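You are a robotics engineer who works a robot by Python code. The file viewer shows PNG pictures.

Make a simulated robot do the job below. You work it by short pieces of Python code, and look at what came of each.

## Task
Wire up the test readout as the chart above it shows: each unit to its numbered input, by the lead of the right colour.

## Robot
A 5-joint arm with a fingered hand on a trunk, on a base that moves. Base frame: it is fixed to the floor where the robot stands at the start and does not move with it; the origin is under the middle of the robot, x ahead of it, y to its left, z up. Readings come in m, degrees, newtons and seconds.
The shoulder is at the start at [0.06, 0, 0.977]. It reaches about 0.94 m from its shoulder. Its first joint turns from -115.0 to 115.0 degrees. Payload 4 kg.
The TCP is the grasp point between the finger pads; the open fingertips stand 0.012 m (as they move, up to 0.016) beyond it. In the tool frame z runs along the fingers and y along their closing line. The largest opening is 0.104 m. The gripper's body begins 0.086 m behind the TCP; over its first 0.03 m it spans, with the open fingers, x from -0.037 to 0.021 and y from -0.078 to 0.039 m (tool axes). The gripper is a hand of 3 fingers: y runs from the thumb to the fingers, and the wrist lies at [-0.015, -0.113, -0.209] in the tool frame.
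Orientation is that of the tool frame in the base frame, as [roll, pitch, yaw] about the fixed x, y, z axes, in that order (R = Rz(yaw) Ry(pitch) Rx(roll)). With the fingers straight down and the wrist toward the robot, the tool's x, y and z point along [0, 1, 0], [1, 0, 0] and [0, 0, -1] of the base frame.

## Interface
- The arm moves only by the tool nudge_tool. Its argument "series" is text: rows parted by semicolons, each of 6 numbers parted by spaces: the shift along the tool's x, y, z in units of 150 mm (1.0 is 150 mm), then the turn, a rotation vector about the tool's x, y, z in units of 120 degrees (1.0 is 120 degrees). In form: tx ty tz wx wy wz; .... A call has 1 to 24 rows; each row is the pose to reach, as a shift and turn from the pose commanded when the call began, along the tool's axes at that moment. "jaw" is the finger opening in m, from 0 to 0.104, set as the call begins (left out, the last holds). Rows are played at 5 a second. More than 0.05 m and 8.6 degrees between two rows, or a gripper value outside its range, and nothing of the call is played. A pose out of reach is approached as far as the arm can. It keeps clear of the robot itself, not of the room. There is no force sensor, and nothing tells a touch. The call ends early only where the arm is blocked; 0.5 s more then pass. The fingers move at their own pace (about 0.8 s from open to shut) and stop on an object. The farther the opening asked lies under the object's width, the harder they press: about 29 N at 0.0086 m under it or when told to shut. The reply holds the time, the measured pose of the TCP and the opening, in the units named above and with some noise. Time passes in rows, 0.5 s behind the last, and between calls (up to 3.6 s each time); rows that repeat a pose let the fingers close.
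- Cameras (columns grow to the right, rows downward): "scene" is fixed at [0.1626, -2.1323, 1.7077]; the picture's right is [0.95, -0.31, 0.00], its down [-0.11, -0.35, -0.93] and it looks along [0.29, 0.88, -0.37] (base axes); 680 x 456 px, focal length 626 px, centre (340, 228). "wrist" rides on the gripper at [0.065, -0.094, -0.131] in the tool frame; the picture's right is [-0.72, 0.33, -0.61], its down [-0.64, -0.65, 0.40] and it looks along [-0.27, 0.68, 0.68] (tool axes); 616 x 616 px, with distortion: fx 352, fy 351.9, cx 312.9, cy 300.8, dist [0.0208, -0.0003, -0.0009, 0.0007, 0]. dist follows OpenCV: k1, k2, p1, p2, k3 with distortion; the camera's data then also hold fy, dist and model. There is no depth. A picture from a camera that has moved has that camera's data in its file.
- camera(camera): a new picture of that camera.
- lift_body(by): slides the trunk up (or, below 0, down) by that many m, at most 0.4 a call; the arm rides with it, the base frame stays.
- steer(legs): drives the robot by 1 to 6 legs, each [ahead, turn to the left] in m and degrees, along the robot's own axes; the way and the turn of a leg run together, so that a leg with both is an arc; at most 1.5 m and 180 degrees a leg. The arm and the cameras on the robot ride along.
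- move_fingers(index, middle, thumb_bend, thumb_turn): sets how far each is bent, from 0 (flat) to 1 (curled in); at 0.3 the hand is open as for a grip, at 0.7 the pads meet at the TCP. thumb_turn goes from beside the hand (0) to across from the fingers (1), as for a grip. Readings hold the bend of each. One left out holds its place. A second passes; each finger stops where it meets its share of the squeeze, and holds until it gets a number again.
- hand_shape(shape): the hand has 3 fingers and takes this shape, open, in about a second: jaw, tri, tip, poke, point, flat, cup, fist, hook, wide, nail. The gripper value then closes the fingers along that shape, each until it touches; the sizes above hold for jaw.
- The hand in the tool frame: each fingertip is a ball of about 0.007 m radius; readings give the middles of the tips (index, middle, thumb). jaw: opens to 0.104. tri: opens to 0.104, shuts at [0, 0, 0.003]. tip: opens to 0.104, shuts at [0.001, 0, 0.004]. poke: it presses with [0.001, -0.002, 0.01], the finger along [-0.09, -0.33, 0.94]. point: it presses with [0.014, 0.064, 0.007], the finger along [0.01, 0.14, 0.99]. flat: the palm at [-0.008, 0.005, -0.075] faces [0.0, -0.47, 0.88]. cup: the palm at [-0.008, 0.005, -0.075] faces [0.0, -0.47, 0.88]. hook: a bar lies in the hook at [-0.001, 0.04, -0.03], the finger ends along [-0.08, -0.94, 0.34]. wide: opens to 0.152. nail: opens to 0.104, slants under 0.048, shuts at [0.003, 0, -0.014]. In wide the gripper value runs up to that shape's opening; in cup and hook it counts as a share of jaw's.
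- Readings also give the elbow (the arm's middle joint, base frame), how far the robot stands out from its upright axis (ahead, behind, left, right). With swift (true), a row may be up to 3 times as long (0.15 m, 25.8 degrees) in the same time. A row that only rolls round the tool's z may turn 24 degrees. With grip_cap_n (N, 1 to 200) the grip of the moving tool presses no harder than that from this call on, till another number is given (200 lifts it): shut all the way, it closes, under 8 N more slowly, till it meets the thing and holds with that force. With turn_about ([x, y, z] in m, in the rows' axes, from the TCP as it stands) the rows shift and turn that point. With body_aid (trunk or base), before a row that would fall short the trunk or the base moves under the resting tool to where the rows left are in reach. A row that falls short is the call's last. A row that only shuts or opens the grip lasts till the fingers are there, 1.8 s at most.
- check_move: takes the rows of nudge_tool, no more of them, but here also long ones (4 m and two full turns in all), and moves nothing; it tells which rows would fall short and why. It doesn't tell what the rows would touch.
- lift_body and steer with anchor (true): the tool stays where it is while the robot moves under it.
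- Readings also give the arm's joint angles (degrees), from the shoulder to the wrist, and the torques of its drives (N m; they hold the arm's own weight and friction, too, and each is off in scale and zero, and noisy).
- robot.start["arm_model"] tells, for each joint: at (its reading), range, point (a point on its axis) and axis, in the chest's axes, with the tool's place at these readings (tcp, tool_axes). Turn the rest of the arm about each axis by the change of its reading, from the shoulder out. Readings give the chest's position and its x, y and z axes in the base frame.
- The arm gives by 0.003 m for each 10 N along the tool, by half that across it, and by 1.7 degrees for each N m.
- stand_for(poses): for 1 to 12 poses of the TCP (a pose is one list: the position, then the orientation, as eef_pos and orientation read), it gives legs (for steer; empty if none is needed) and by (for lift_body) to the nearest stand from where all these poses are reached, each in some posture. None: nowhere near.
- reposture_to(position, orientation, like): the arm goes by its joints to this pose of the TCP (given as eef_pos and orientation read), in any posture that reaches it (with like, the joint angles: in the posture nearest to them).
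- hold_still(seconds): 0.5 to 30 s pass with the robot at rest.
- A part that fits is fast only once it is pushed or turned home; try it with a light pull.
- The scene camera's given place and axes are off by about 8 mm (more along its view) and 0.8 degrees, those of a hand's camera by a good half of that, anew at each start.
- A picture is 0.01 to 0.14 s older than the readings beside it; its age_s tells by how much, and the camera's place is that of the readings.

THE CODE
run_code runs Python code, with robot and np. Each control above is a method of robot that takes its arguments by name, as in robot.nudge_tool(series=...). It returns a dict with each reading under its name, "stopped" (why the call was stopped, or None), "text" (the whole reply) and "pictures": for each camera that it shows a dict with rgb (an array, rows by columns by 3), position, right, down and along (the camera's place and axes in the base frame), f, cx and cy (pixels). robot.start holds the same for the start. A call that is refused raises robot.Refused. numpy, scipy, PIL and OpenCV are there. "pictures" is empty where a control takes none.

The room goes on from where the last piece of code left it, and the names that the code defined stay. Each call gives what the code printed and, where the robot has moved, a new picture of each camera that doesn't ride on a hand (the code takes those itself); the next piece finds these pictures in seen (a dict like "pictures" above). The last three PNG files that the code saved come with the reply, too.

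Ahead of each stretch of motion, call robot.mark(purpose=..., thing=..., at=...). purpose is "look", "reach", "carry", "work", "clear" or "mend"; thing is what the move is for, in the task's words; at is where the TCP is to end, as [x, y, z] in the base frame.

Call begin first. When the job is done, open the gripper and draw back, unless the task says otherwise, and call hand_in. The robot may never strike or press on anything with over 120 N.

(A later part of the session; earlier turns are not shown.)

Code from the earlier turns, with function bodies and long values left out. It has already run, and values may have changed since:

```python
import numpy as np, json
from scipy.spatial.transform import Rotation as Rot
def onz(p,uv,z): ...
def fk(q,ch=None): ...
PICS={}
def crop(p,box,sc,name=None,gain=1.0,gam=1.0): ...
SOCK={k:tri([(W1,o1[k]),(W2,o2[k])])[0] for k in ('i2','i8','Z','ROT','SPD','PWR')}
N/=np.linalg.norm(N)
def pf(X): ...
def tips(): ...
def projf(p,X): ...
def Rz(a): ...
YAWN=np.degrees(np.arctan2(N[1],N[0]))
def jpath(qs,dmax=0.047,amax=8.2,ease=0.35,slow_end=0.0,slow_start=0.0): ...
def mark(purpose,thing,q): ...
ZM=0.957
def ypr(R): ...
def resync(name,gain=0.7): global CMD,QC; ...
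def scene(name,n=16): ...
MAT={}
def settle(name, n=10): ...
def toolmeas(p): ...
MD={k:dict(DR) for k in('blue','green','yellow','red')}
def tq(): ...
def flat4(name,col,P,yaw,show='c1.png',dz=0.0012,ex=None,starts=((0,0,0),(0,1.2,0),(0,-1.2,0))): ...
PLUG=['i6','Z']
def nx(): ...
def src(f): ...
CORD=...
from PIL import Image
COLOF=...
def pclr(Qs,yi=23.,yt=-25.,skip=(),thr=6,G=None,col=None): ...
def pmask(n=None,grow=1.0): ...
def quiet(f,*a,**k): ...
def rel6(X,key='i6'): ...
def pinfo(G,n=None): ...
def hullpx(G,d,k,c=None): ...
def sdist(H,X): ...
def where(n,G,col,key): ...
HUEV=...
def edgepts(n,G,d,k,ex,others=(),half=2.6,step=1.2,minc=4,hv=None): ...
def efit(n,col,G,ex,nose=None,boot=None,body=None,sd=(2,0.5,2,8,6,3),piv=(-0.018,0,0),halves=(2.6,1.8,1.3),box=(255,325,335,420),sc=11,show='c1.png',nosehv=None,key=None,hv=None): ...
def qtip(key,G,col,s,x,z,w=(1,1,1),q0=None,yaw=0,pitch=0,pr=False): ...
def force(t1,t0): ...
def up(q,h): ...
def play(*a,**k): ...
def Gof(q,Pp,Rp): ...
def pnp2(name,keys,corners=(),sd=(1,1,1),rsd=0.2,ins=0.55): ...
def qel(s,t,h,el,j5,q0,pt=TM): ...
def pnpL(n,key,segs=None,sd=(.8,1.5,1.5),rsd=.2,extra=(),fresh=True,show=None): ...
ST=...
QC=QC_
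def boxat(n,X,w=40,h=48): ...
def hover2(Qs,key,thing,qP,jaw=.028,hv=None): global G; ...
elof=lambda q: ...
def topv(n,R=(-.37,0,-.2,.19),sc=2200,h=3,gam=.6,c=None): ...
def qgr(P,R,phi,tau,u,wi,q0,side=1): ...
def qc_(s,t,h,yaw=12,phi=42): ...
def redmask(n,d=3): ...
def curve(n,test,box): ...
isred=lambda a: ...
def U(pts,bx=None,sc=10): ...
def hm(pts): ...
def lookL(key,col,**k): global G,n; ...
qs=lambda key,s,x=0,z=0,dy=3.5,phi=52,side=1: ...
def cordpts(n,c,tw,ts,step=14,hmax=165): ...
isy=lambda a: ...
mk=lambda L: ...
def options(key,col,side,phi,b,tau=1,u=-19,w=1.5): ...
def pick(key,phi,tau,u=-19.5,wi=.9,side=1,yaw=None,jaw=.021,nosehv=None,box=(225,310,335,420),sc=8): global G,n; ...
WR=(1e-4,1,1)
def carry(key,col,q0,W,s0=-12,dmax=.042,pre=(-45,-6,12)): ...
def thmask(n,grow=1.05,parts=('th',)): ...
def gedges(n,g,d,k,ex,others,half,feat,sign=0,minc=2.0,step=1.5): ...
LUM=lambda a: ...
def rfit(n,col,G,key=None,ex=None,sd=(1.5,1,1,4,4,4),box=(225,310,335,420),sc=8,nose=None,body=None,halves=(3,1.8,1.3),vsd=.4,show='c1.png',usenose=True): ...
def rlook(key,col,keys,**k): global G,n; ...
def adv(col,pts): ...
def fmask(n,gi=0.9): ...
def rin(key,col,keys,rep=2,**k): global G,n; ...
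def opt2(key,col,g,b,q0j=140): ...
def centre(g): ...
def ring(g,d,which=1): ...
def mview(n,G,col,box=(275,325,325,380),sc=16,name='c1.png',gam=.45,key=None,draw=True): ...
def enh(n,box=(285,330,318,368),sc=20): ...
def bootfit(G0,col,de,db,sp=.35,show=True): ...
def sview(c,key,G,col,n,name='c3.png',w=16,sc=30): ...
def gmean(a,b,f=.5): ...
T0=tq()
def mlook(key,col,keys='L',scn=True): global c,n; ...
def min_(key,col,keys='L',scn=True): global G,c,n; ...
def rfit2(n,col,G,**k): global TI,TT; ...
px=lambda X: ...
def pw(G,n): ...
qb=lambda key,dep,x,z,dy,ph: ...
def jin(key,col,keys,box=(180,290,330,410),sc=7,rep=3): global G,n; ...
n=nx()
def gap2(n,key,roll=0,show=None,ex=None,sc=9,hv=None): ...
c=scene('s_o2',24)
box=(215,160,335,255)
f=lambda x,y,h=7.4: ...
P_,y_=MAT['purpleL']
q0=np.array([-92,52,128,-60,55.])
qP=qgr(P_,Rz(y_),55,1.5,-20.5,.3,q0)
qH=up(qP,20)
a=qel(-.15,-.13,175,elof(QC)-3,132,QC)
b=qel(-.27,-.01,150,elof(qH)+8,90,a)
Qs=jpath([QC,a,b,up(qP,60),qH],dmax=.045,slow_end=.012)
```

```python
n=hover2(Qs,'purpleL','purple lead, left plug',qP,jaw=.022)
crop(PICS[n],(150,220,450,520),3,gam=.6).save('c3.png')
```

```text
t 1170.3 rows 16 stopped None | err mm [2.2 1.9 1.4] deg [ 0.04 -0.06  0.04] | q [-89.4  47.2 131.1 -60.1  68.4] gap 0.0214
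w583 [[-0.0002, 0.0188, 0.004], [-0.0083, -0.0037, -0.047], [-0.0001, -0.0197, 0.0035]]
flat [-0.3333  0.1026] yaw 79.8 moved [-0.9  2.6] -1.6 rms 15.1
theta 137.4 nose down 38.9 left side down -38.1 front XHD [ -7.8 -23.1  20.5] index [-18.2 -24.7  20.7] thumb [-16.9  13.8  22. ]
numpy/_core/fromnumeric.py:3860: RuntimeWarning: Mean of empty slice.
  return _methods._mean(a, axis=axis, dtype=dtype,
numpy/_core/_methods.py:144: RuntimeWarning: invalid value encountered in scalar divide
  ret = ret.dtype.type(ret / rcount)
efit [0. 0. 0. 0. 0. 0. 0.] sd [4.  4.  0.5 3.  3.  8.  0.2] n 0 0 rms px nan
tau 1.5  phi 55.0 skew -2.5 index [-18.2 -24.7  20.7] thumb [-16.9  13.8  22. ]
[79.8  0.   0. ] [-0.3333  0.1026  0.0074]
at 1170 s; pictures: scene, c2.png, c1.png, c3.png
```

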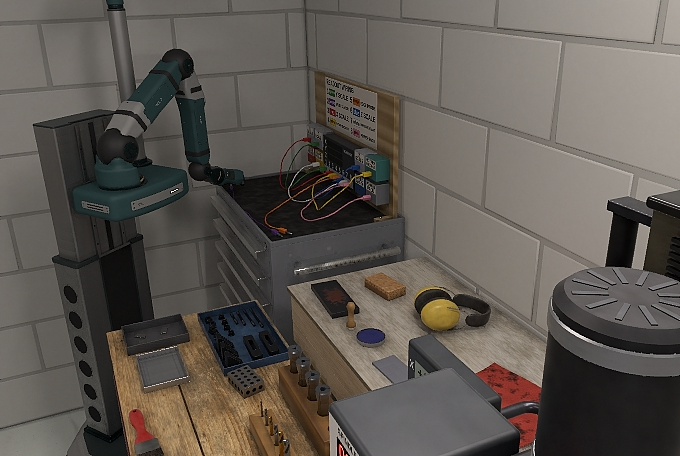

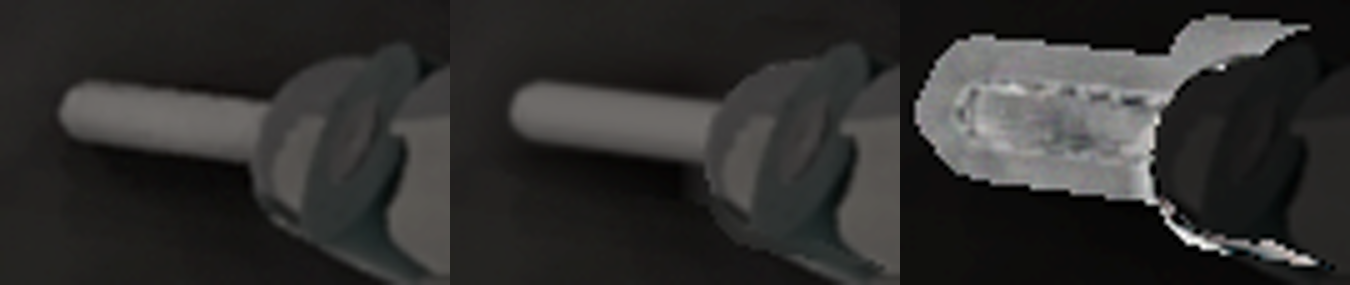

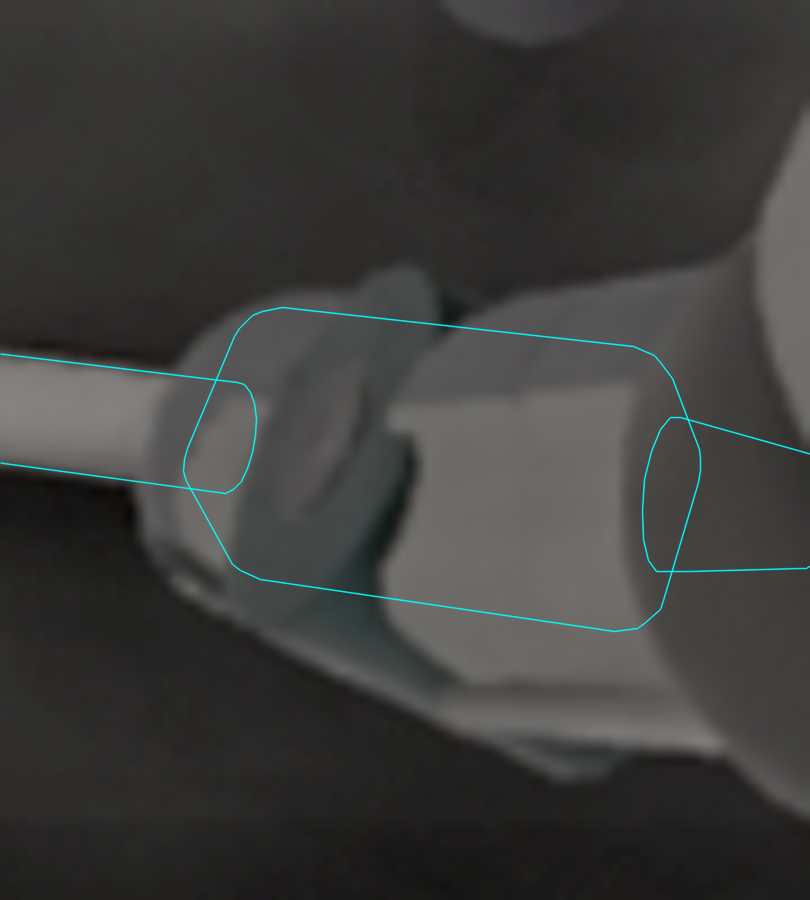

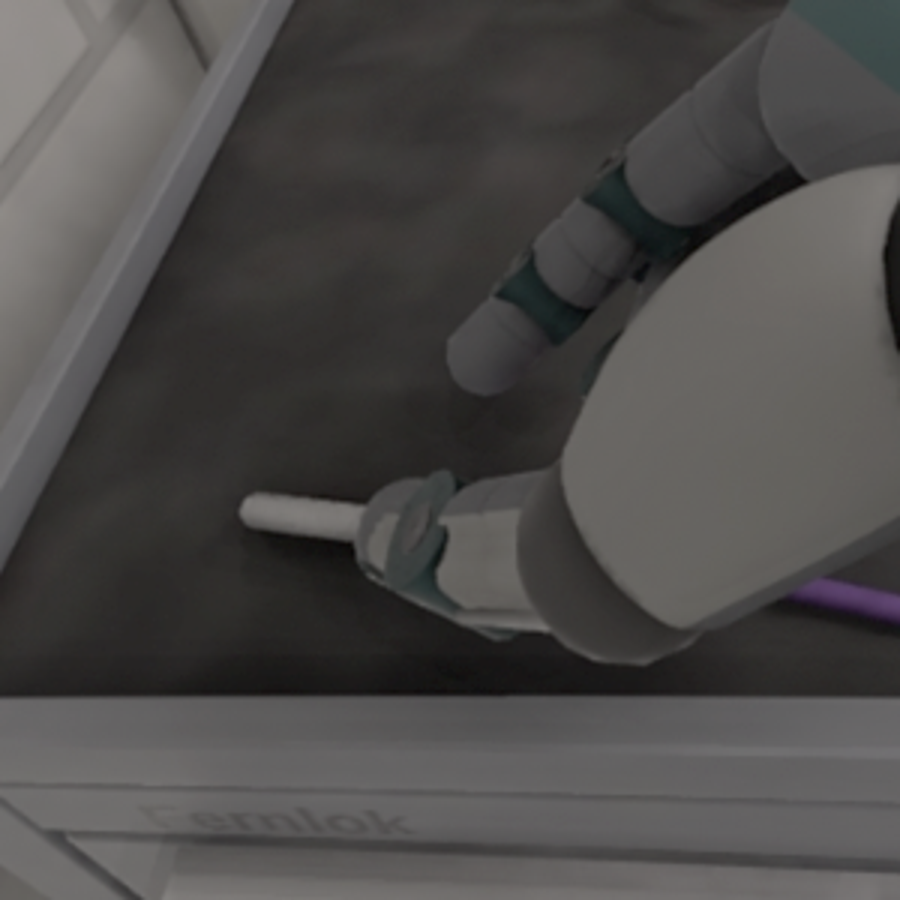

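```python
g_,(Pa,ya)=quiet(flat4,'w561','purple',*MAT['purpleL'],ex=pmask('w561'),show=None); print(pf(Pa).round(4),ya-YAWN)
P_,y_=MAT['purpleL']; y_=(y_+ya)/2; P_=(P_+Pa)/2 if np.linalg.norm(P_-Pa)<.002 else P_
resync(n,1)
qP=qgr(P_+Rz(y_)@[0,-.0012,0],Rz(y_),52,2,-20.5,.5,QC); g=Gof(qP,P_,Rz(y_)); print([c_[:3] for c_ in pclr([qP],16.3,-17.2,thr=3,skip=('purpleL',))])
play([up(qP,10),up(qP,2),qP],jaw=.019,cap=6.5); play([qP],jaw=0,cap=6.5)
n=nx(); settle(n); print('force',force(tq(),T0),'gap',ST['finger_gap'],tips().round(4).tolist()); G=rfit2(n,'purple',centre(g),sd=(3,2,1.5,4,4,6),box=(200,310,335,420))
```

```text
[-0.331   0.1026  0.9673] 81.1257901336253
[(-0.1, 'th2', 'rimF'), (0.3, 'th1', 'rimF'), (0.6, 'idx1', 'mat'), (1.1, 'th1', 'mat')]
t 1171.4 rows 3 stopped None | err mm [-0.5 -0.   0.5] deg [0.12 0.15 0.03] | q [-89.5  49.  130.2 -58.3  66.6] gap 0.018
t 1172.7 rows 1 stopped None | err mm [-0.2  0.   1. ] deg [0.16 0.11 0.03] | q [-89.5  48.9 130.2 -58.3  66.6] gap 0.0061
force [ 9.6 -8.  -2.9] gap 0.0061 [[0.0016, 0.0099, 0.0041], [-0.0088, -0.0024, -0.0529], [-0.0003, -0.0127, 0.0031]]
rfit [ 0.6  0.4 -0.6 -4.5  1.1 -0.6 -0. ] sd [0.3 0.4 0.5 1.9 0.4 0.3 0.1] n 66 64 cost 16.3
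tau 6.6  phi 53.0 skew -1.6 index [-20.  -11.2   1.4] thumb [-21.3  11.4   3. ]
at 1173 s; pictures: scene, c1.png
```

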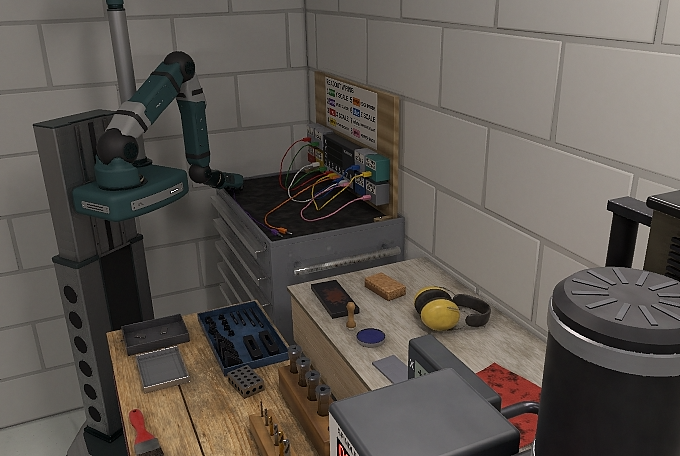

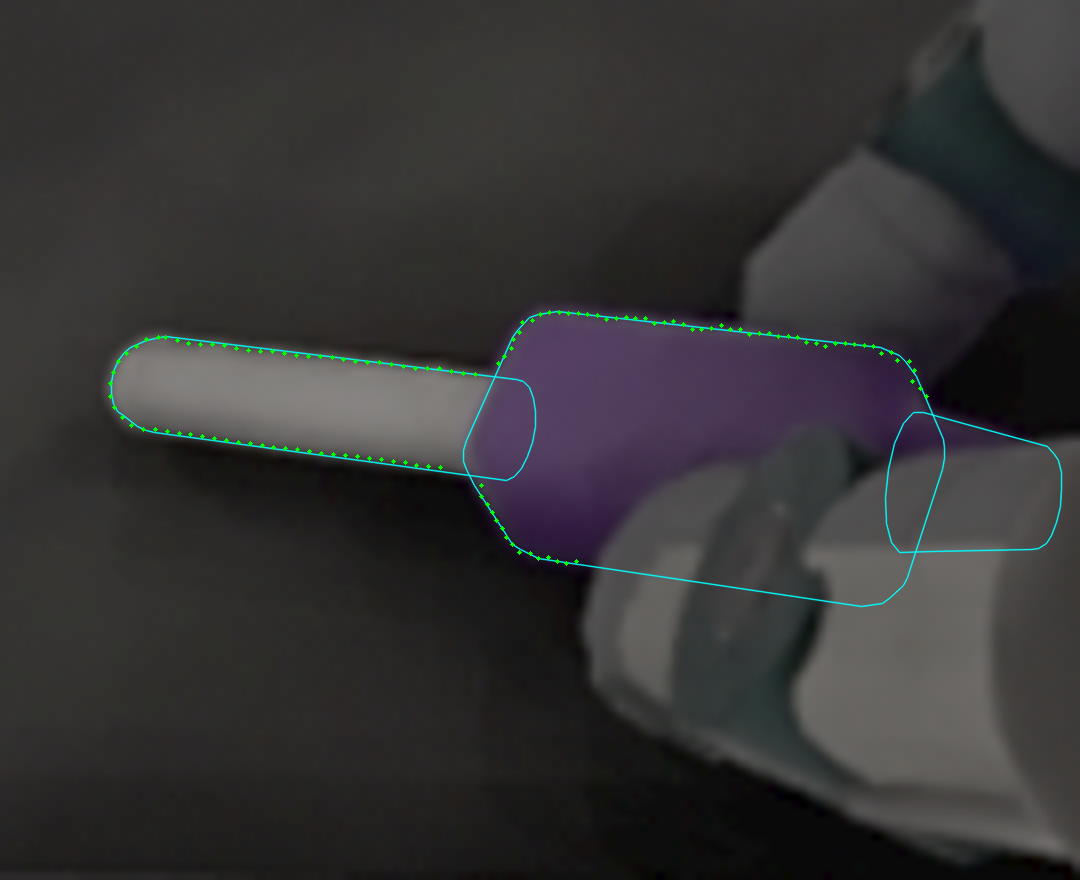

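```python
resync(n,1); MAT.pop('purpleL',None)
for pre in ((-60,4,22),(-70,8,30)):
    Qs=carry('SPD','purple',np.array([-47,48,95,-3,129.]),[(-.325,.05,75),(-.30,-.07,160),(-.23,-.23,180),(-.175,-.31,150)],s0=-8,pre=pre)
q=Qs[-1]
for s in (10,29.8):
    q=quiet(qtip,'SPD',G,'purple',s,0,0,w=WR,q0=q); print(s,q.round(1),[c_[:3] for c_ in pclr([q],12,-12,skip=tuple(MAT),thr=4)])
for q in Qs[::2]:
    P,R=fk(q); print(q.round(0),(pf(P)-[0,0,ZM]).round(3),ypr(Rz(YAWN).T@R@G[1]))
```

```text
[-46.4  46.3  97.4  -2.5 120.1] [39.5  0.   0. ]
20 [(-13.2, 'palmI', '~yellow', 19), (-10.1, 'idx3', '~yellow', 17), (-9.4, 'palmM', '~yellow', 19), (-8.2, 'mid3', '~yellow', 17), (1.5, 'th2', '~blue Z', 19)]
every row is in reach
fingerti
[-46.4  46.3  97.4  -2.5 120.1] [39.5  0.   0. ]
20 [(-13.2, 'palmI', '~yellow', 19), (-10.5, 'idx3', '~yellow', 17), (-9.4, 'palmM', '~yellow', 19), (-8.4, 'mid3', '~yellow', 17), (1.5, 'th2', '~blue Z', 19)]
every row is in reach
fingerti
10 [-46.6  48.4  92.9  -0.1 120.4] [(-9.8, 'palmM', '~yellow'), (-6.9, 'palmI', '~yellow'), (0.0, 'th2', '~blue Z')]
29.8 [-46.8  50.9  87.8   2.6 120.7] [(-6.6, 'th3', '~blue Z'), (-1.5, 'th2', '~blue Z')]
[-89.  48. 131. -58.  67.] [-0.336  0.08   0.017] [79.8  0.9 -4.5]
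[-88.  42. 133. -53.  70.] [-0.333  0.07   0.046] [77.2 -0.  -1.8]
[-83.  28. 139. -43.  77.] [-0.318  0.021  0.107] [67.4 -2.3  4.8]
[-76.  17. 144. -35.  82.] [-0.307 -0.039  0.157] [57.7 -3.8  8.4]
[-67.  14. 144. -27.  87.] [-0.287 -0.115  0.158] [44.9 -2.1 14.6]
[-58.  13. 140. -22.  92.] [-0.254 -0.187  0.168] [32.9 -2.6 18.2]
[-50.  14. 135. -17.  98.] [-0.22  -0.256  0.183] [20.7 -4.3 22.7]
[-45.  24. 125. -12. 108.] [-0.177 -0.312  0.15 ] [ 8.6 -2.8 30.5]
[-45.  37. 111.  -6. 118.] [-0.12  -0.333  0.099] [-0.2  0.1 38.4]
[-46.  46.  98.  -3. 120.] [-0.067 -0.326  0.074] [-0.2  0.1 39.5]
at 1173 s; pictures: scene
```

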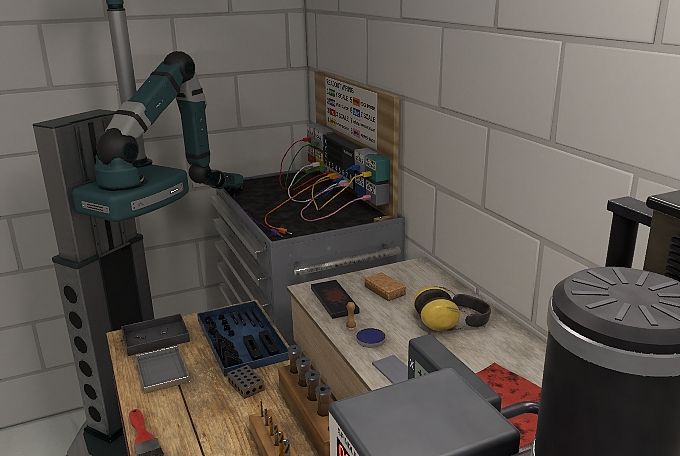

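```python
mark('carry','purple lead, left plug, to the speed sensor',Qs[-1])
play(Qs[:5],jaw=0,cap=9)
n=nx(); settle(n,6); print('gap',ST['finger_gap'],tips().round(4).tolist()); G=rfit2(n,'purple',G,box=(200,310,335,420))
qS=qtip('SPD',G,'purple',-8,0,0,w=WR,q0=Qs[-1],pr=True); q2=qtip('SPD',G,'purple',-60,2,22,w=WR,q0=qS); dq=qS-Qs[-1]
Q2=jpath([QC,Qs[7],Qs[11]+dq*.3,Qs[14]+dq*.7,q2,qS],dmax=.042,slow_end=.01); print(len(Q2),pclr(Q2,12,-12,thr=3,G=G,col='purple',skip=tuple(MAT)))
```

```text
t 1174.2 rows 5 stopped None | err mm [-0.8  0.   0.5] deg [0.03 0.15 0.03] | q [-83.   28.  139.1 -42.5  77.5] gap 0.0057
gap 0.0057 [[0.0013, 0.011, 0.0047], [-0.0076, -0.0027, -0.0568], [0.0005, -0.012, 0.0029]]
rfit [ 0.6 -0.4 -0.2  1.6 -1.6  1.4 -0.1] sd [0.3 0.3 0.5 2.  0.4 0.2 0.1] n 67 65 cost 7.4
tau 4.9  phi 51.7 skew -3.1 index [-20.6 -11.7   1.2] thumb [-21.3  11.2   3.7]
[-46.4  46.1  96.2   1.  120.2] [41.4  0.   0. ]
15 [(-13.2, 'palmI', '~yellow', 14), (-9.8, 'mid3', '~yellow', 13), (-9.4, 'palmM', '~yellow', 14), (-7.4, 'idx3', '~yellow', 12), (1.1, 'th2', '~blue Z', 14)]
at 1174 s; pictures: scene, c1.png
```

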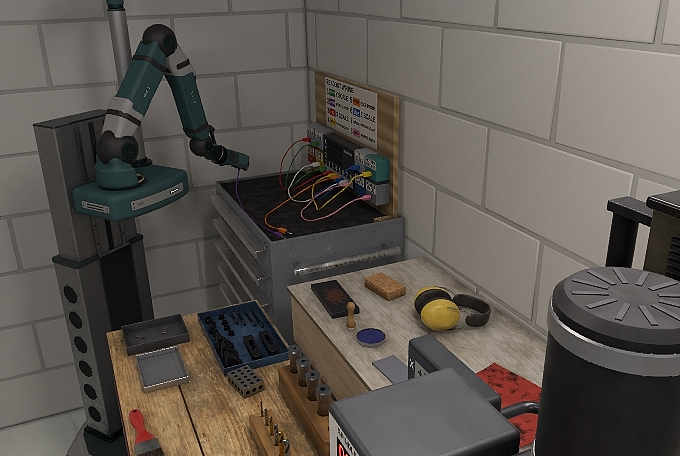

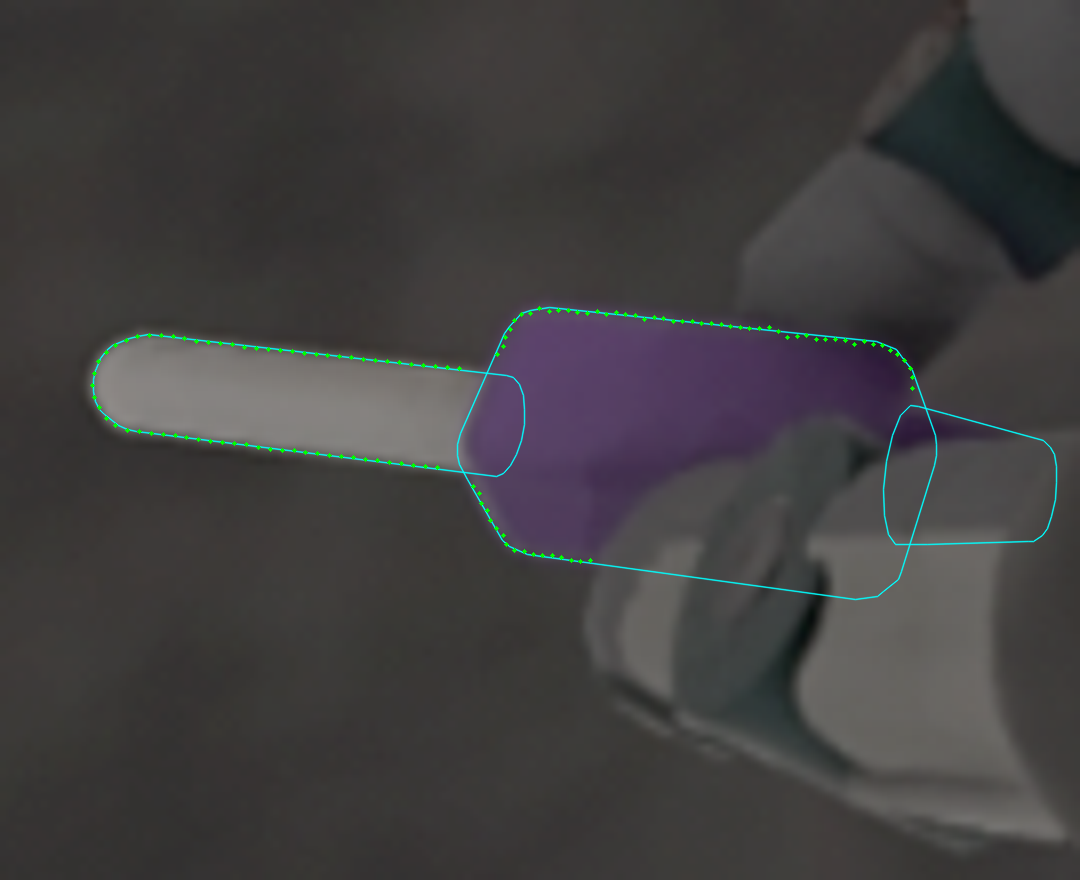

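```python
play(Q2,jaw=0,cap=10)
def jlook(key,col,keys,box=(200,310,320,400),sc=9,**k):
    global G,n
    n=nx(); settle(n); print('force',force(tq(),T0),'gap',ST['finger_gap'],tips().round(4).tolist())
    if keys=='L': pnpL(n,key)
    else: pnp2(n,keys,sd=(1,1,1),rsd=.25)
    G=rfit2(n,col,G,key=key,vsd=.5,sd=(2,2,2,4,4,4),box=box,sc=sc,**k); return where(n,G,col,key)
e=jlook('SPD','purple','L')
Image.fromarray(PICS[n]['rgb'].astype(np.uint8)).resize((924,924),Image.LANCZOS).save('c3.png')
```

```text
t 1177.8 rows 15 stopped None | err mm [-2.3 -1.   1.9] deg [ 0.    0.06 -0.04] | q [-46.4  45.6  96.6   1.1 120.2] gap 0.0047
settled after 2
force [-1.4  0.1  2.3] gap 0.0047 [[0.0013, 0.011, 0.0047], [-0.0083, -0.0019, -0.0584], [0.0009, -0.0125, 0.0029]]
pnpL [-0.19 -0.39 -0.3  -0.04 -0.04  0.  ] n 141 rms px 0.11
rfit [ 0.1 -0.  -0.4 -0.9 -0.1 -1.8 -0.1] sd [0.3 0.4 0.7 2.  0.9 0.6 0.1] n 67 55 cost 6.0
tau 5.8  phi 51.4 skew -1.3 index [-20.4 -11.8   1.5] thumb [-21.5  11.5   4.7]
tip (s,right,up) [-10.22   2.03  -0.43] ypr [-1.5  1.2 40.5]
at 1178 s; pictures: scene, c1.png, c3.png
```

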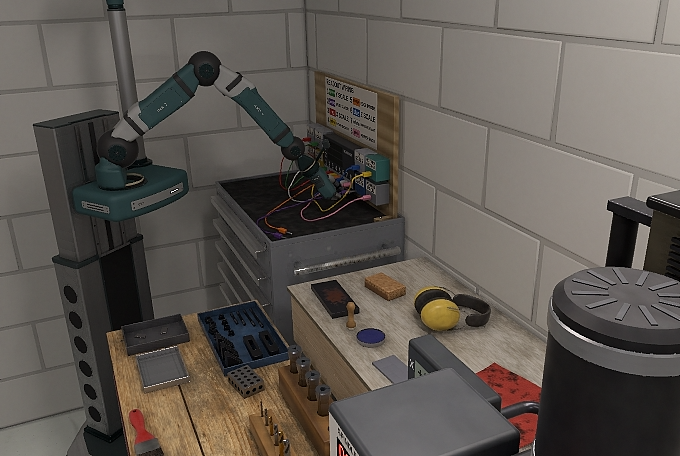

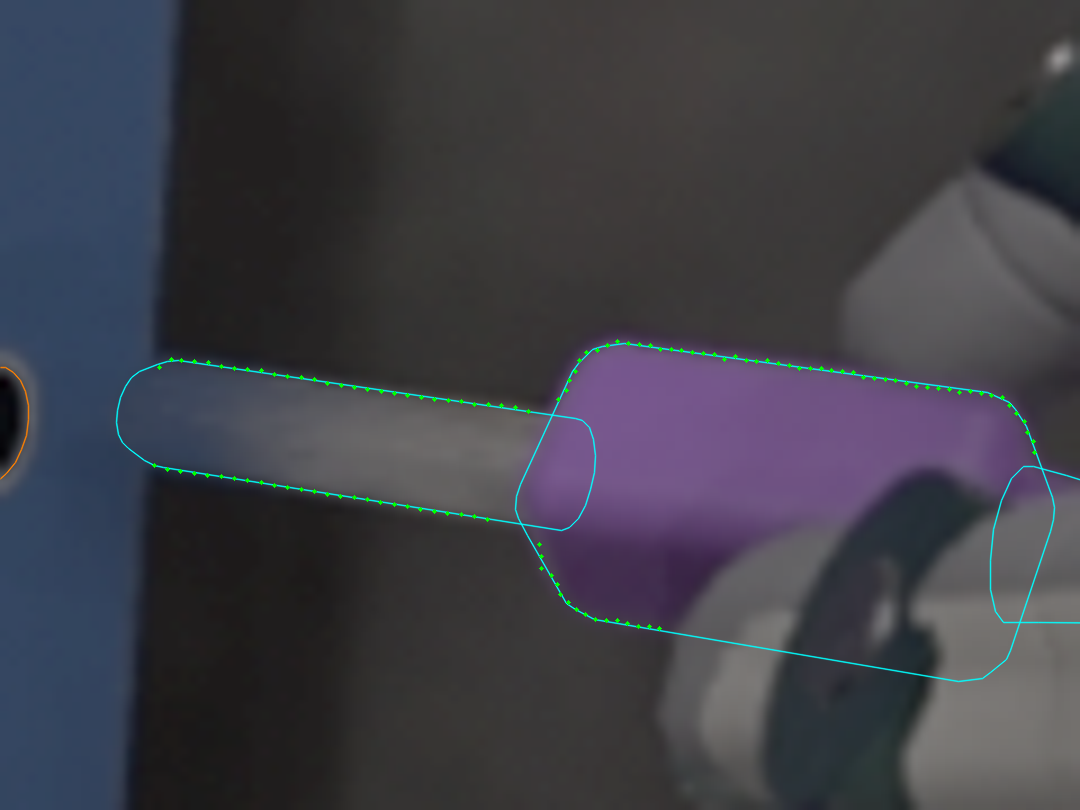

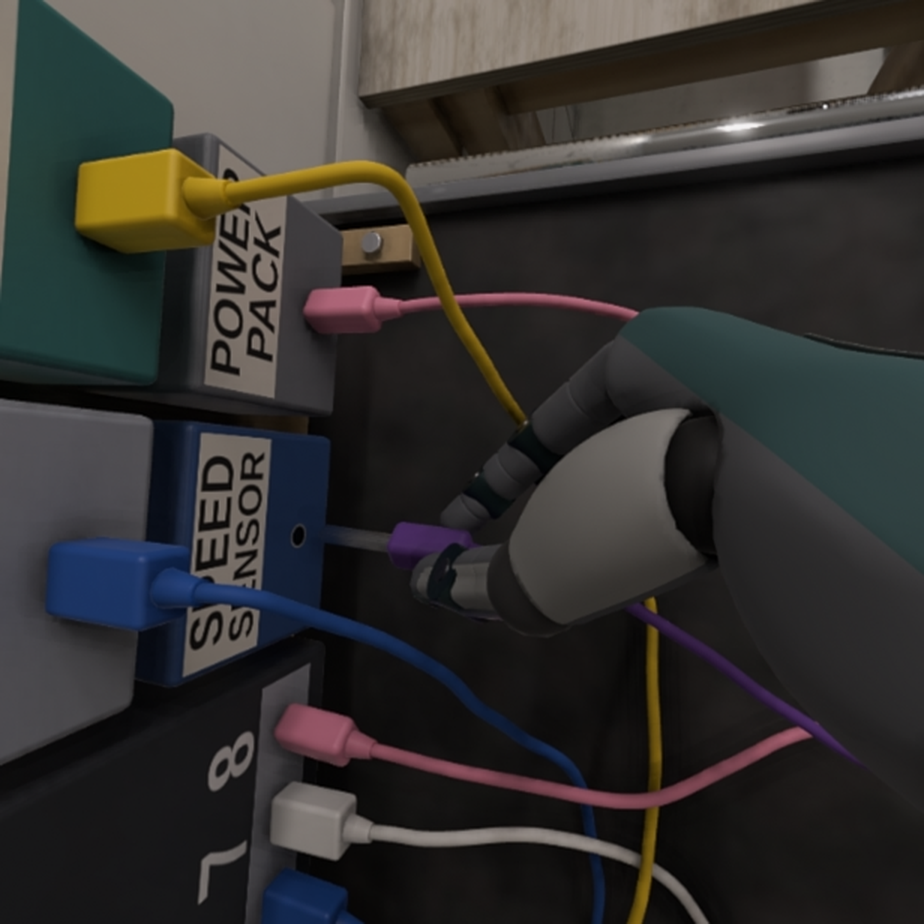

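```python
resync(n,1); mark('work','purple plug into the speed sensor',qtip('SPD',G,'purple',29.8,0,0,w=WR))
q=qtip('SPD',G,'purple',-2.5,0,0,w=WR,pr=True); play([q],jaw=0,cap=11)
e=jlook('SPD','purple','L',box=(190,310,320,400),sc=8)
```

```text
[-46.3  46.8  95.5  -0.3 118.3] [39.2  0.   0. ]
t 1178.6 rows 1 stopped None | err mm [ 0.5  1.2 -0.1] deg [ 0.13  0.   -0.02] | q [-46.5  46.6  95.4   0.  118.5] gap 0.0042
settled after 2
force [-4.5 -0.8  5. ] gap 0.0042 [[0.0013, 0.011, 0.0047], [-0.0082, -0.0034, -0.0566], [0.0009, -0.0126, 0.0025]]
pnpL [-0.49  0.16  0.25  0.02 -0.04 -0.03] n 142 rms px 0.11
rfit [ 0.3 -0.1  0.  -0.2 -0.8  2.4 -0.1] sd [0.3 0.4 0.7 2.  0.5 0.3 0.1] n 66 52 cost 12.1
tau 6.0  phi 50.8 skew -3.8 index [-21.2 -11.6   1.4] thumb [-21.6  11.8   5. ]
tip (s,right,up) [-2.02 -1.49  1.86] ypr [ 1.3 -2.2 39.1]
at 1179 s; pictures: scene, c1.png
```

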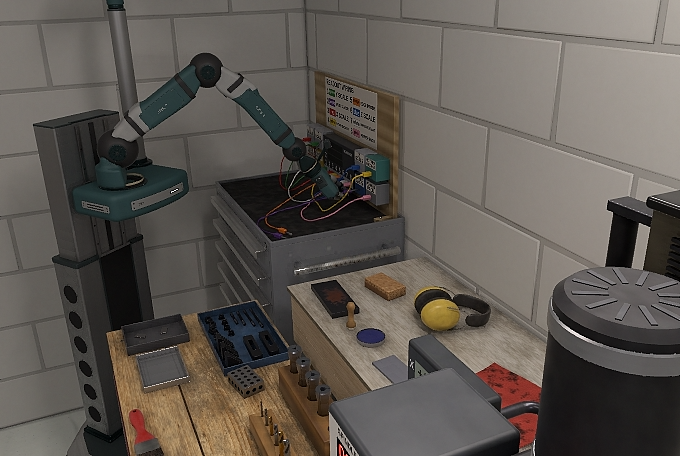

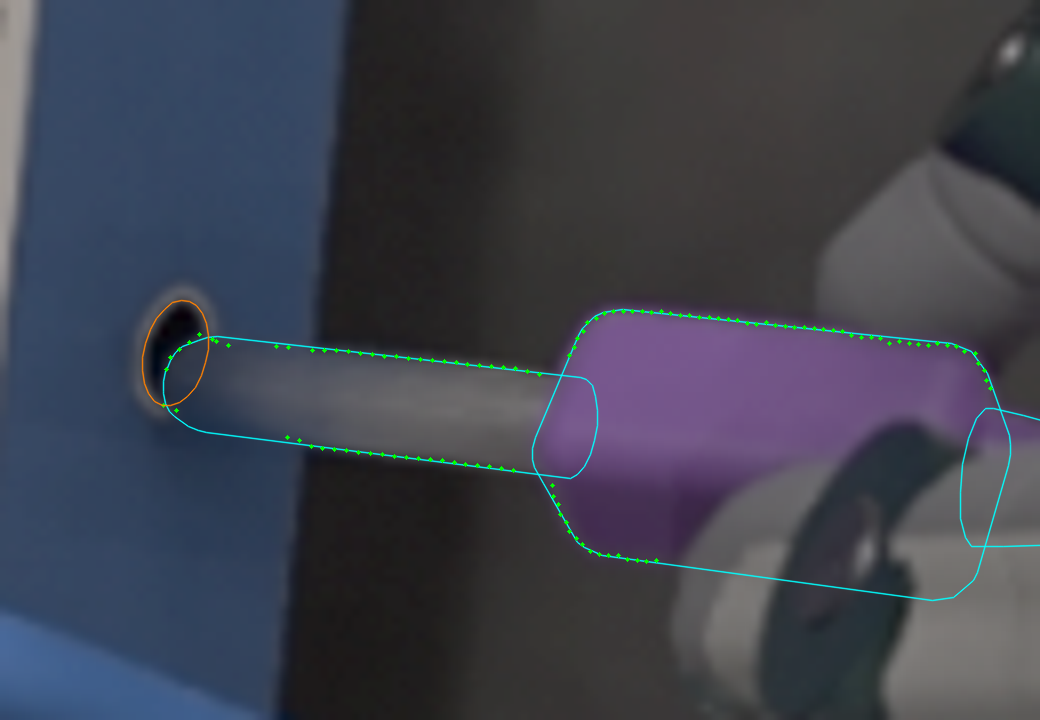

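```python
play(adv('purple',[(0,1.4,-1.5),(3.5,1.4,-1.5),(7.5,1.3,-1.2)]),jaw=0,cap=11)
e=jlook('SPD','purple','L',box=(190,310,320,400),sc=8,usenose=False)
```

```text
t 1179.6 rows 3 stopped None | err mm [ 0.2 -0.1  0.9] deg [ 0.12  0.03 -0.09] | q [-46.4  47.6  93.5   0.9 118.5] gap 0.0042
settled after 2
force [-3.1 -0.3  3.5] gap 0.0042 [[0.0013, 0.011, 0.0047], [-0.0082, -0.0034, -0.0566], [0.0009, -0.0126, 0.0025]]
pnpL [-0.6   0.35 -0.23  0.03 -0.02  0.  ] n 139 rms px 0.08
rfit [-0.1  0.2  0.2  1.   1.2 -0.9 -0. ] sd [0.3 0.4 0.7 2.3 1.2 0.8 0.1] n 66 0 cost 4.8
tau 5.1  phi 51.9 skew -2.8 index [-20.9 -11.9   1.4] thumb [-21.7  11.6   4.6]
tip (s,right,up) [ 5.4   0.1  -0.19] ypr [ 1.3 -0.7 40.1]
at 1180 s; pictures: scene, c1.png
```

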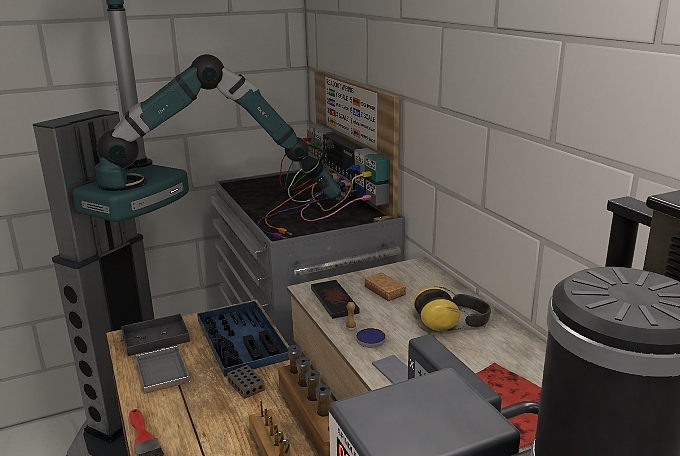

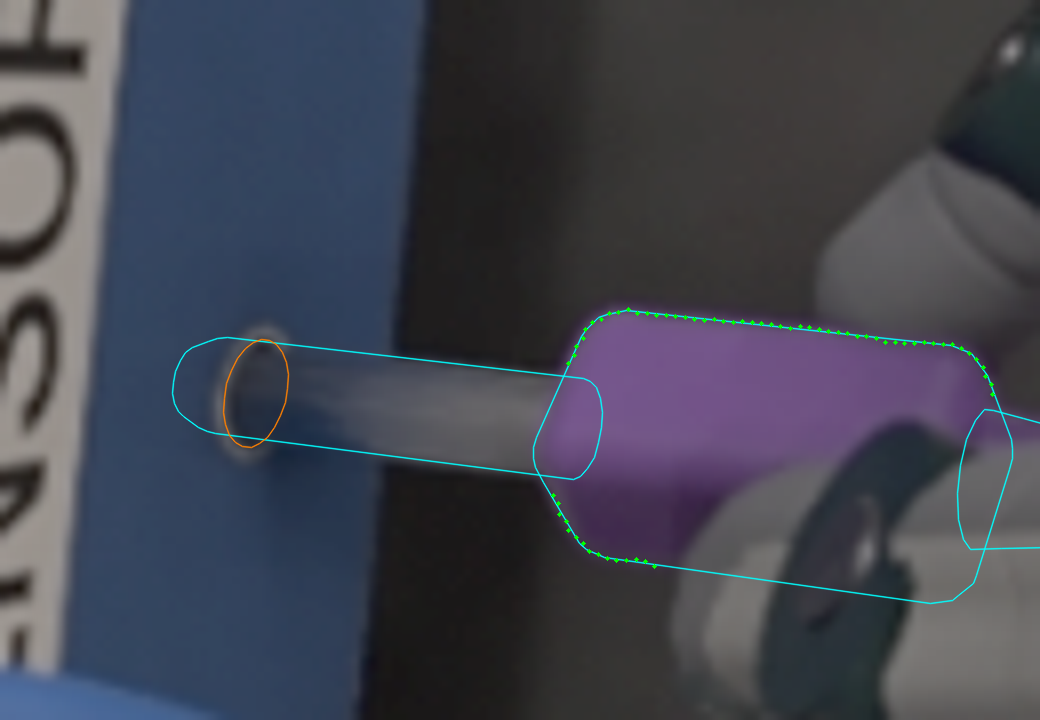

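```python
play(hm([(4,-1,1.3),(10,-1.7,2.2),(17,-2,2.6)]),jaw=0,cap=14)
jin('SPD','purple','L',box=(210,300,340,410),sc=8)
```

```text
t 1180.6 rows 3 stopped None | err mm [-2.3 -0.8 -0.1] deg [ 0.17  0.28 -0.17] | q [-46.7  49.2  89.7   3.4 118.8] gap 0.0019
force [-6.9  1.   1.1] 0.0019 [[0.0013, 0.011, 0.0047], [-0.0087, -0.0023, -0.0579], [-0.0008, -0.0115, 0.0029]]
pnpL [-0.62 -0.    0.58 -0.01 -0.03  0.04] n 137 rms px 0.09
depth,yaw,pitch,roll [18.4  0.4  0.5 43.1] sd [0.4 0.6 2.5 2.3] off [-0.07 -0.02] n 43 cost 3.9 TCP [-35.5   3.8   4.5]
tau 2.3  phi 51.9 skew -1.4 index [-19.9 -10.7   3.1] thumb [-22.1  11.9   3.5]
at 1181 s; pictures: scene, c1.png
```

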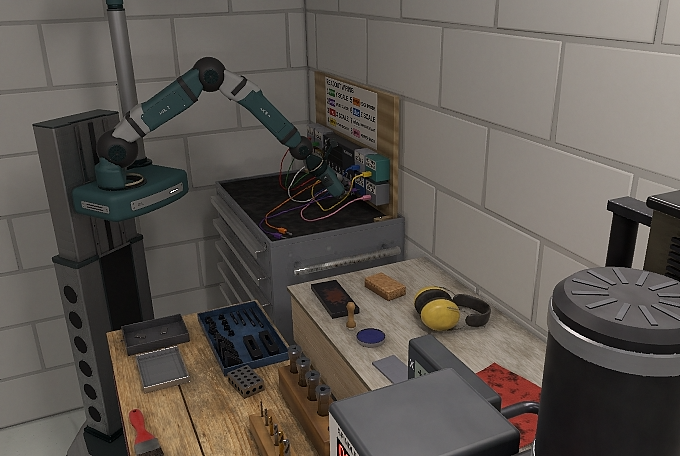

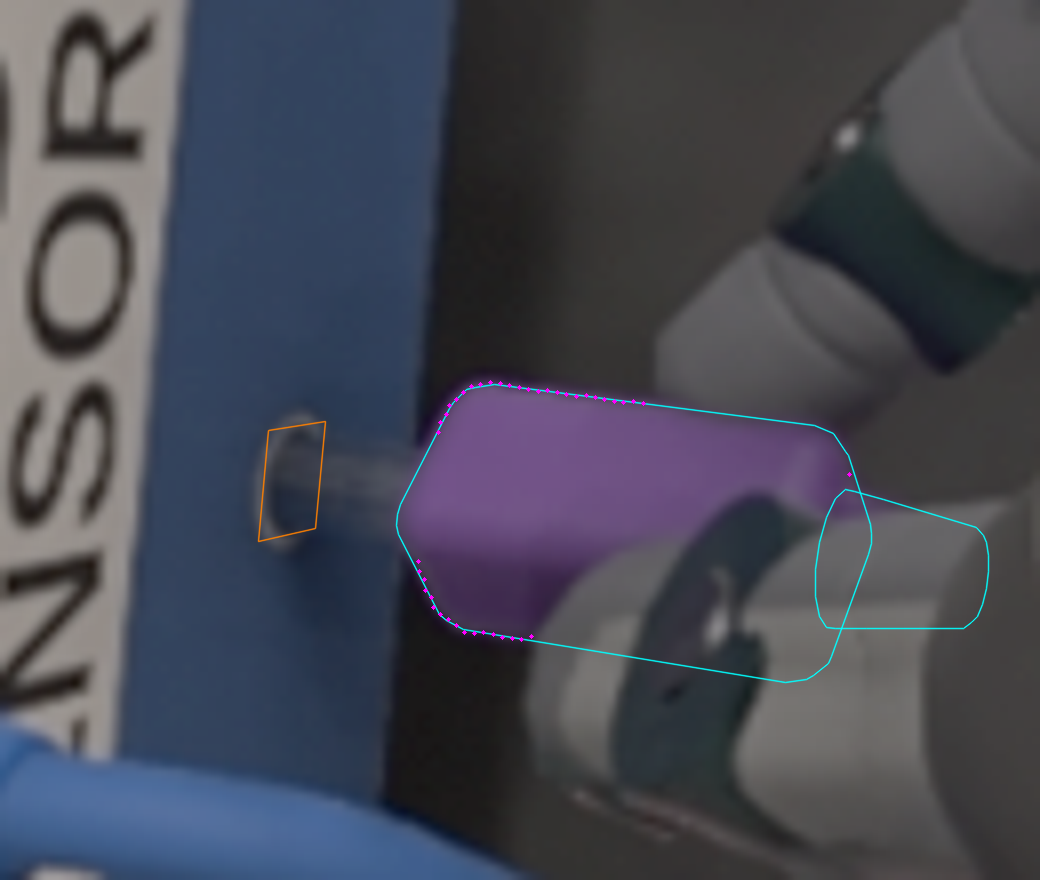

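```python
play(hm([(6,-.1,0),(12,-.3,.2),(16,-.5,.4)]),jaw=0,cap=14)
jin('SPD','purple','L',box=(220,300,350,410),sc=8)
```

```text
t 1181.5 rows 3 stopped None | err mm [-4.7 -2.4  0.1] deg [ 0.12  0.54 -0.22] | q [-46.8  51.   86.    5.6 118.9] gap 0.0024
force [-11.2   2.3  -0.6] 0.0024 [[0.0018, 0.0097, 0.0046], [-0.0087, -0.0023, -0.0579], [-0.002, -0.0114, 0.0029]]
pnpL [-0.98  0.11 -0.26 -0.04 -0.11  0.02] n 122 rms px 0.10
depth,yaw,pitch,roll [29.6  0.5  2.8 38.4] sd [0.2 1.  2.  1.7] off [-0.05 -0.02] n 39 cost 5.2 TCP [-22.8   4.    4.5]
tau 7.1  phi 53.5 skew 0.0 index [-18.  -10.3   2.5] thumb [-21.7  10.9   3.1]
at 1182 s; pictures: scene, c1.png
```

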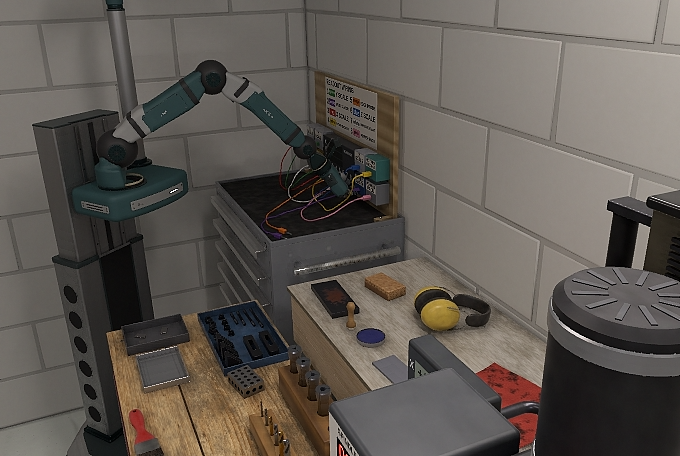

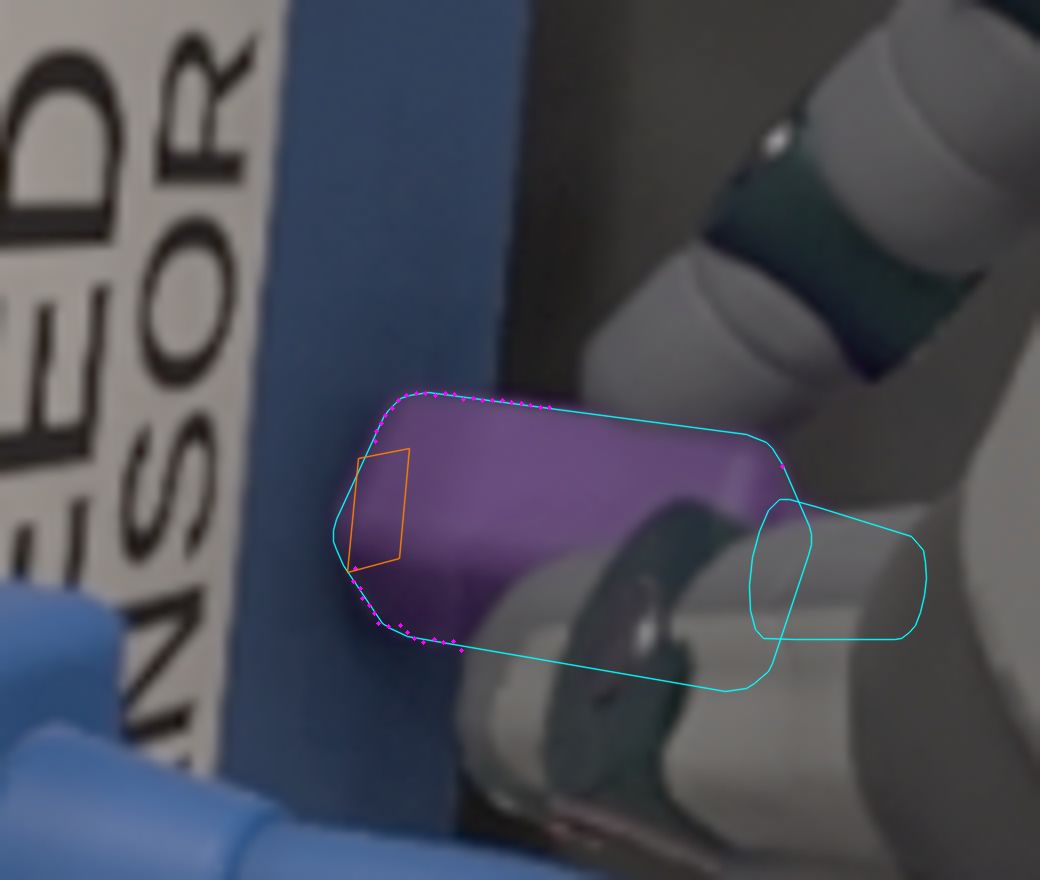

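```python
Qp=hm([(2.5,0,0),(2.5,0,0),(-3,.5,-.5),(-9,1,-1)])
mark('work','purple plug in the speed sensor, press and light pull',Qp[-1])
play(Qp,jaw=0,cap=14)
jin('SPD','purple','L',box=(220,300,350,410),sc=8)
```

```text
t 1182.8 rows 4 stopped None | err mm [ 1.  -0.3 -0.1] deg [ 0.19  0.09 -0.03] | q [-46.8  50.5  87.3   4.3 118.8] gap 0.0021
force [2.5 0.7 1.5] 0.0021 [[0.0018, 0.0097, 0.0046], [-0.0087, -0.0023, -0.0579], [-0.001, -0.0124, 0.0035]]
pnpL [-0.21  0.13  0.28 -0.03 -0.1  -0.04] n 133 rms px 0.09
depth,yaw,pitch,roll [29.6  0.1 -0.1 40.5] sd [0.2 0.9 2.7 2. ] off [ 0.08 -0.03] n 42 cost 6.8 TCP [-24.4   3.8   3.6]
tau 4.9  phi 51.4 skew -1.5 index [-19.7 -10.2   3. ] thumb [-21.7  12.    3.4]
at 1183 s; pictures: scene, c1.png
```

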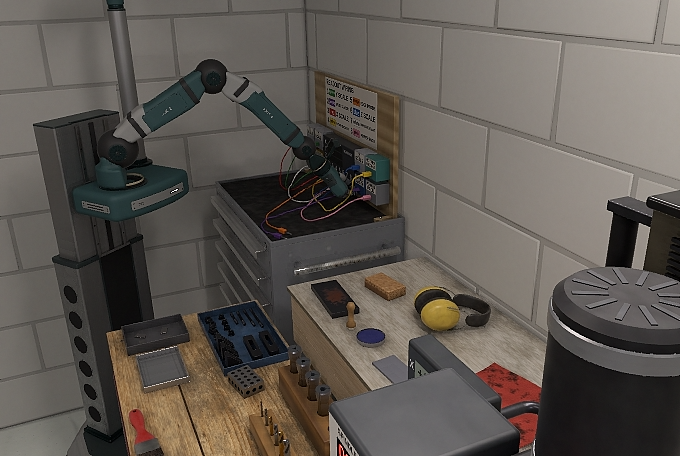

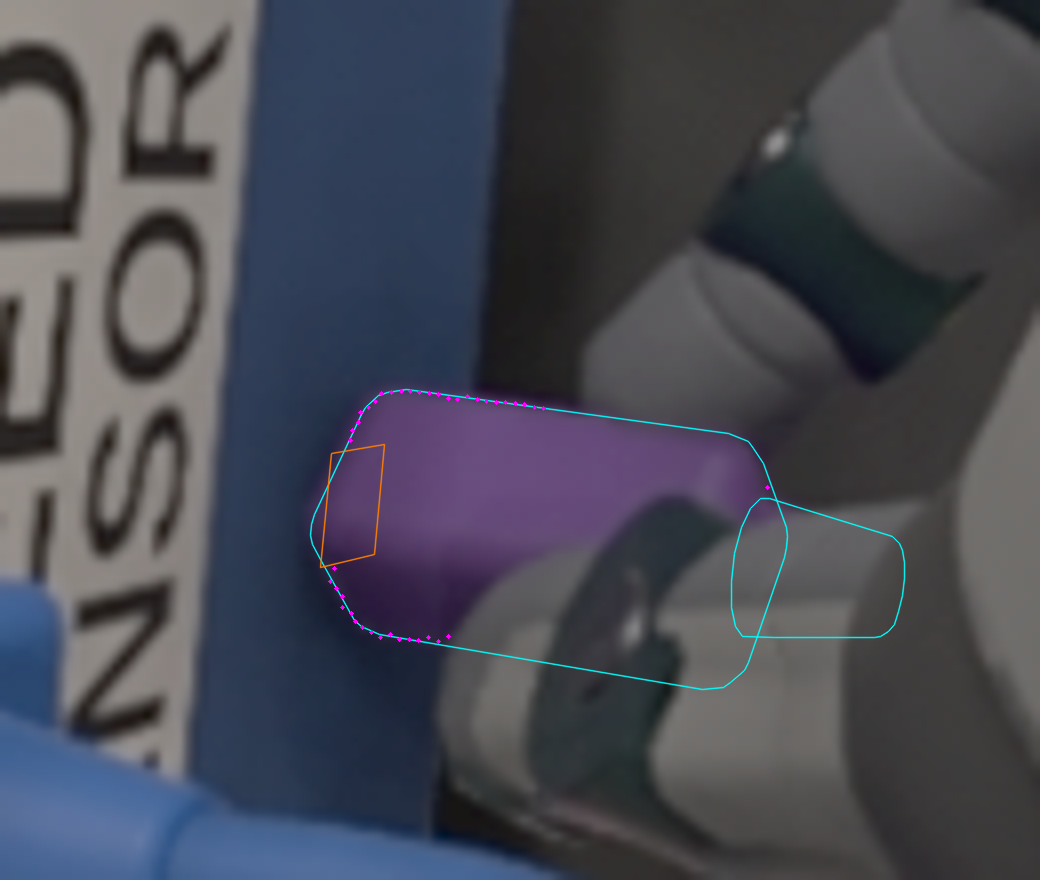

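```python
Qr=hm([(2,0,0),(1,0,0),(-15,1,1),(-40,5,6),(-68,8,26),(-92,6,58)])
print([c_[:3] for c_ in pclr(Qr[2:],16,-17,thr=2,skip=tuple(MAT))])
mark('clear','purple plug in the speed sensor',Qr[-1])
play(Qr,jaw=.019,cap=5); PLUG.append('SPD')
n=nx(); settle(n); pnpL(n,'SPD')
for k,r_ in (('SPD',40),('PWR',-30),('ROT',0),('Z',0)):
    try: gap2(n,k,r_,show='c1.png' if k=='SPD' else None)
    except Exception as e: print(k,e)
Image.fromarray(PICS[n]['rgb'].astype(np.uint8)).resize((924,924),Image.LANCZOS).save('c3.png')
c=scene('s_p1',20); box=(235,160,385,250); crop(dict(rgb=c['rgb']),box,9,gam=.6).save('c2.png')
```

```text
[(-9.7, 'mid3', '~yellow'), (-8.0, 'palmM', '~yellow'), (-7.8, 'idx3', '~yellow'), (-6.1, 'palmI', '~yellow'), (-2.9, 'th2', '~blue Z'), (1.6, 'th1', '~blue Z')]
t 1184.6 rows 6 stopped None | err mm [-0.3  0.8 -0.4] deg [ 0.03 -0.12  0.15] | q [-45.1  32.5 110.1  -0.7 117.3] gap 0.0186
settled after 4
pnpL [ 0.16 -0.56 -0.28 -0.   -0.07 -0.04] n 142 rms px 0.10
SPD gap -0.1 [ 0.2 -0. ] [ 0.4  0.5 39. ] n 65 rms 0.33
PWR gap -0.0 [0. 0.] [ -0.4   0.6 -54.4] n 65 rms 0.25
ROT gap 0.3 [-0.2 -0.1] [ 0.2 -0.1  1.2] n 92 rms 0.18
Z gap 0.0 [-0.  -0.1] [ 1.4 -0.1 -0.3] n 99 rms 0.49
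at 1185 s; pictures: scene, c1.png, c3.png, c2.png
```

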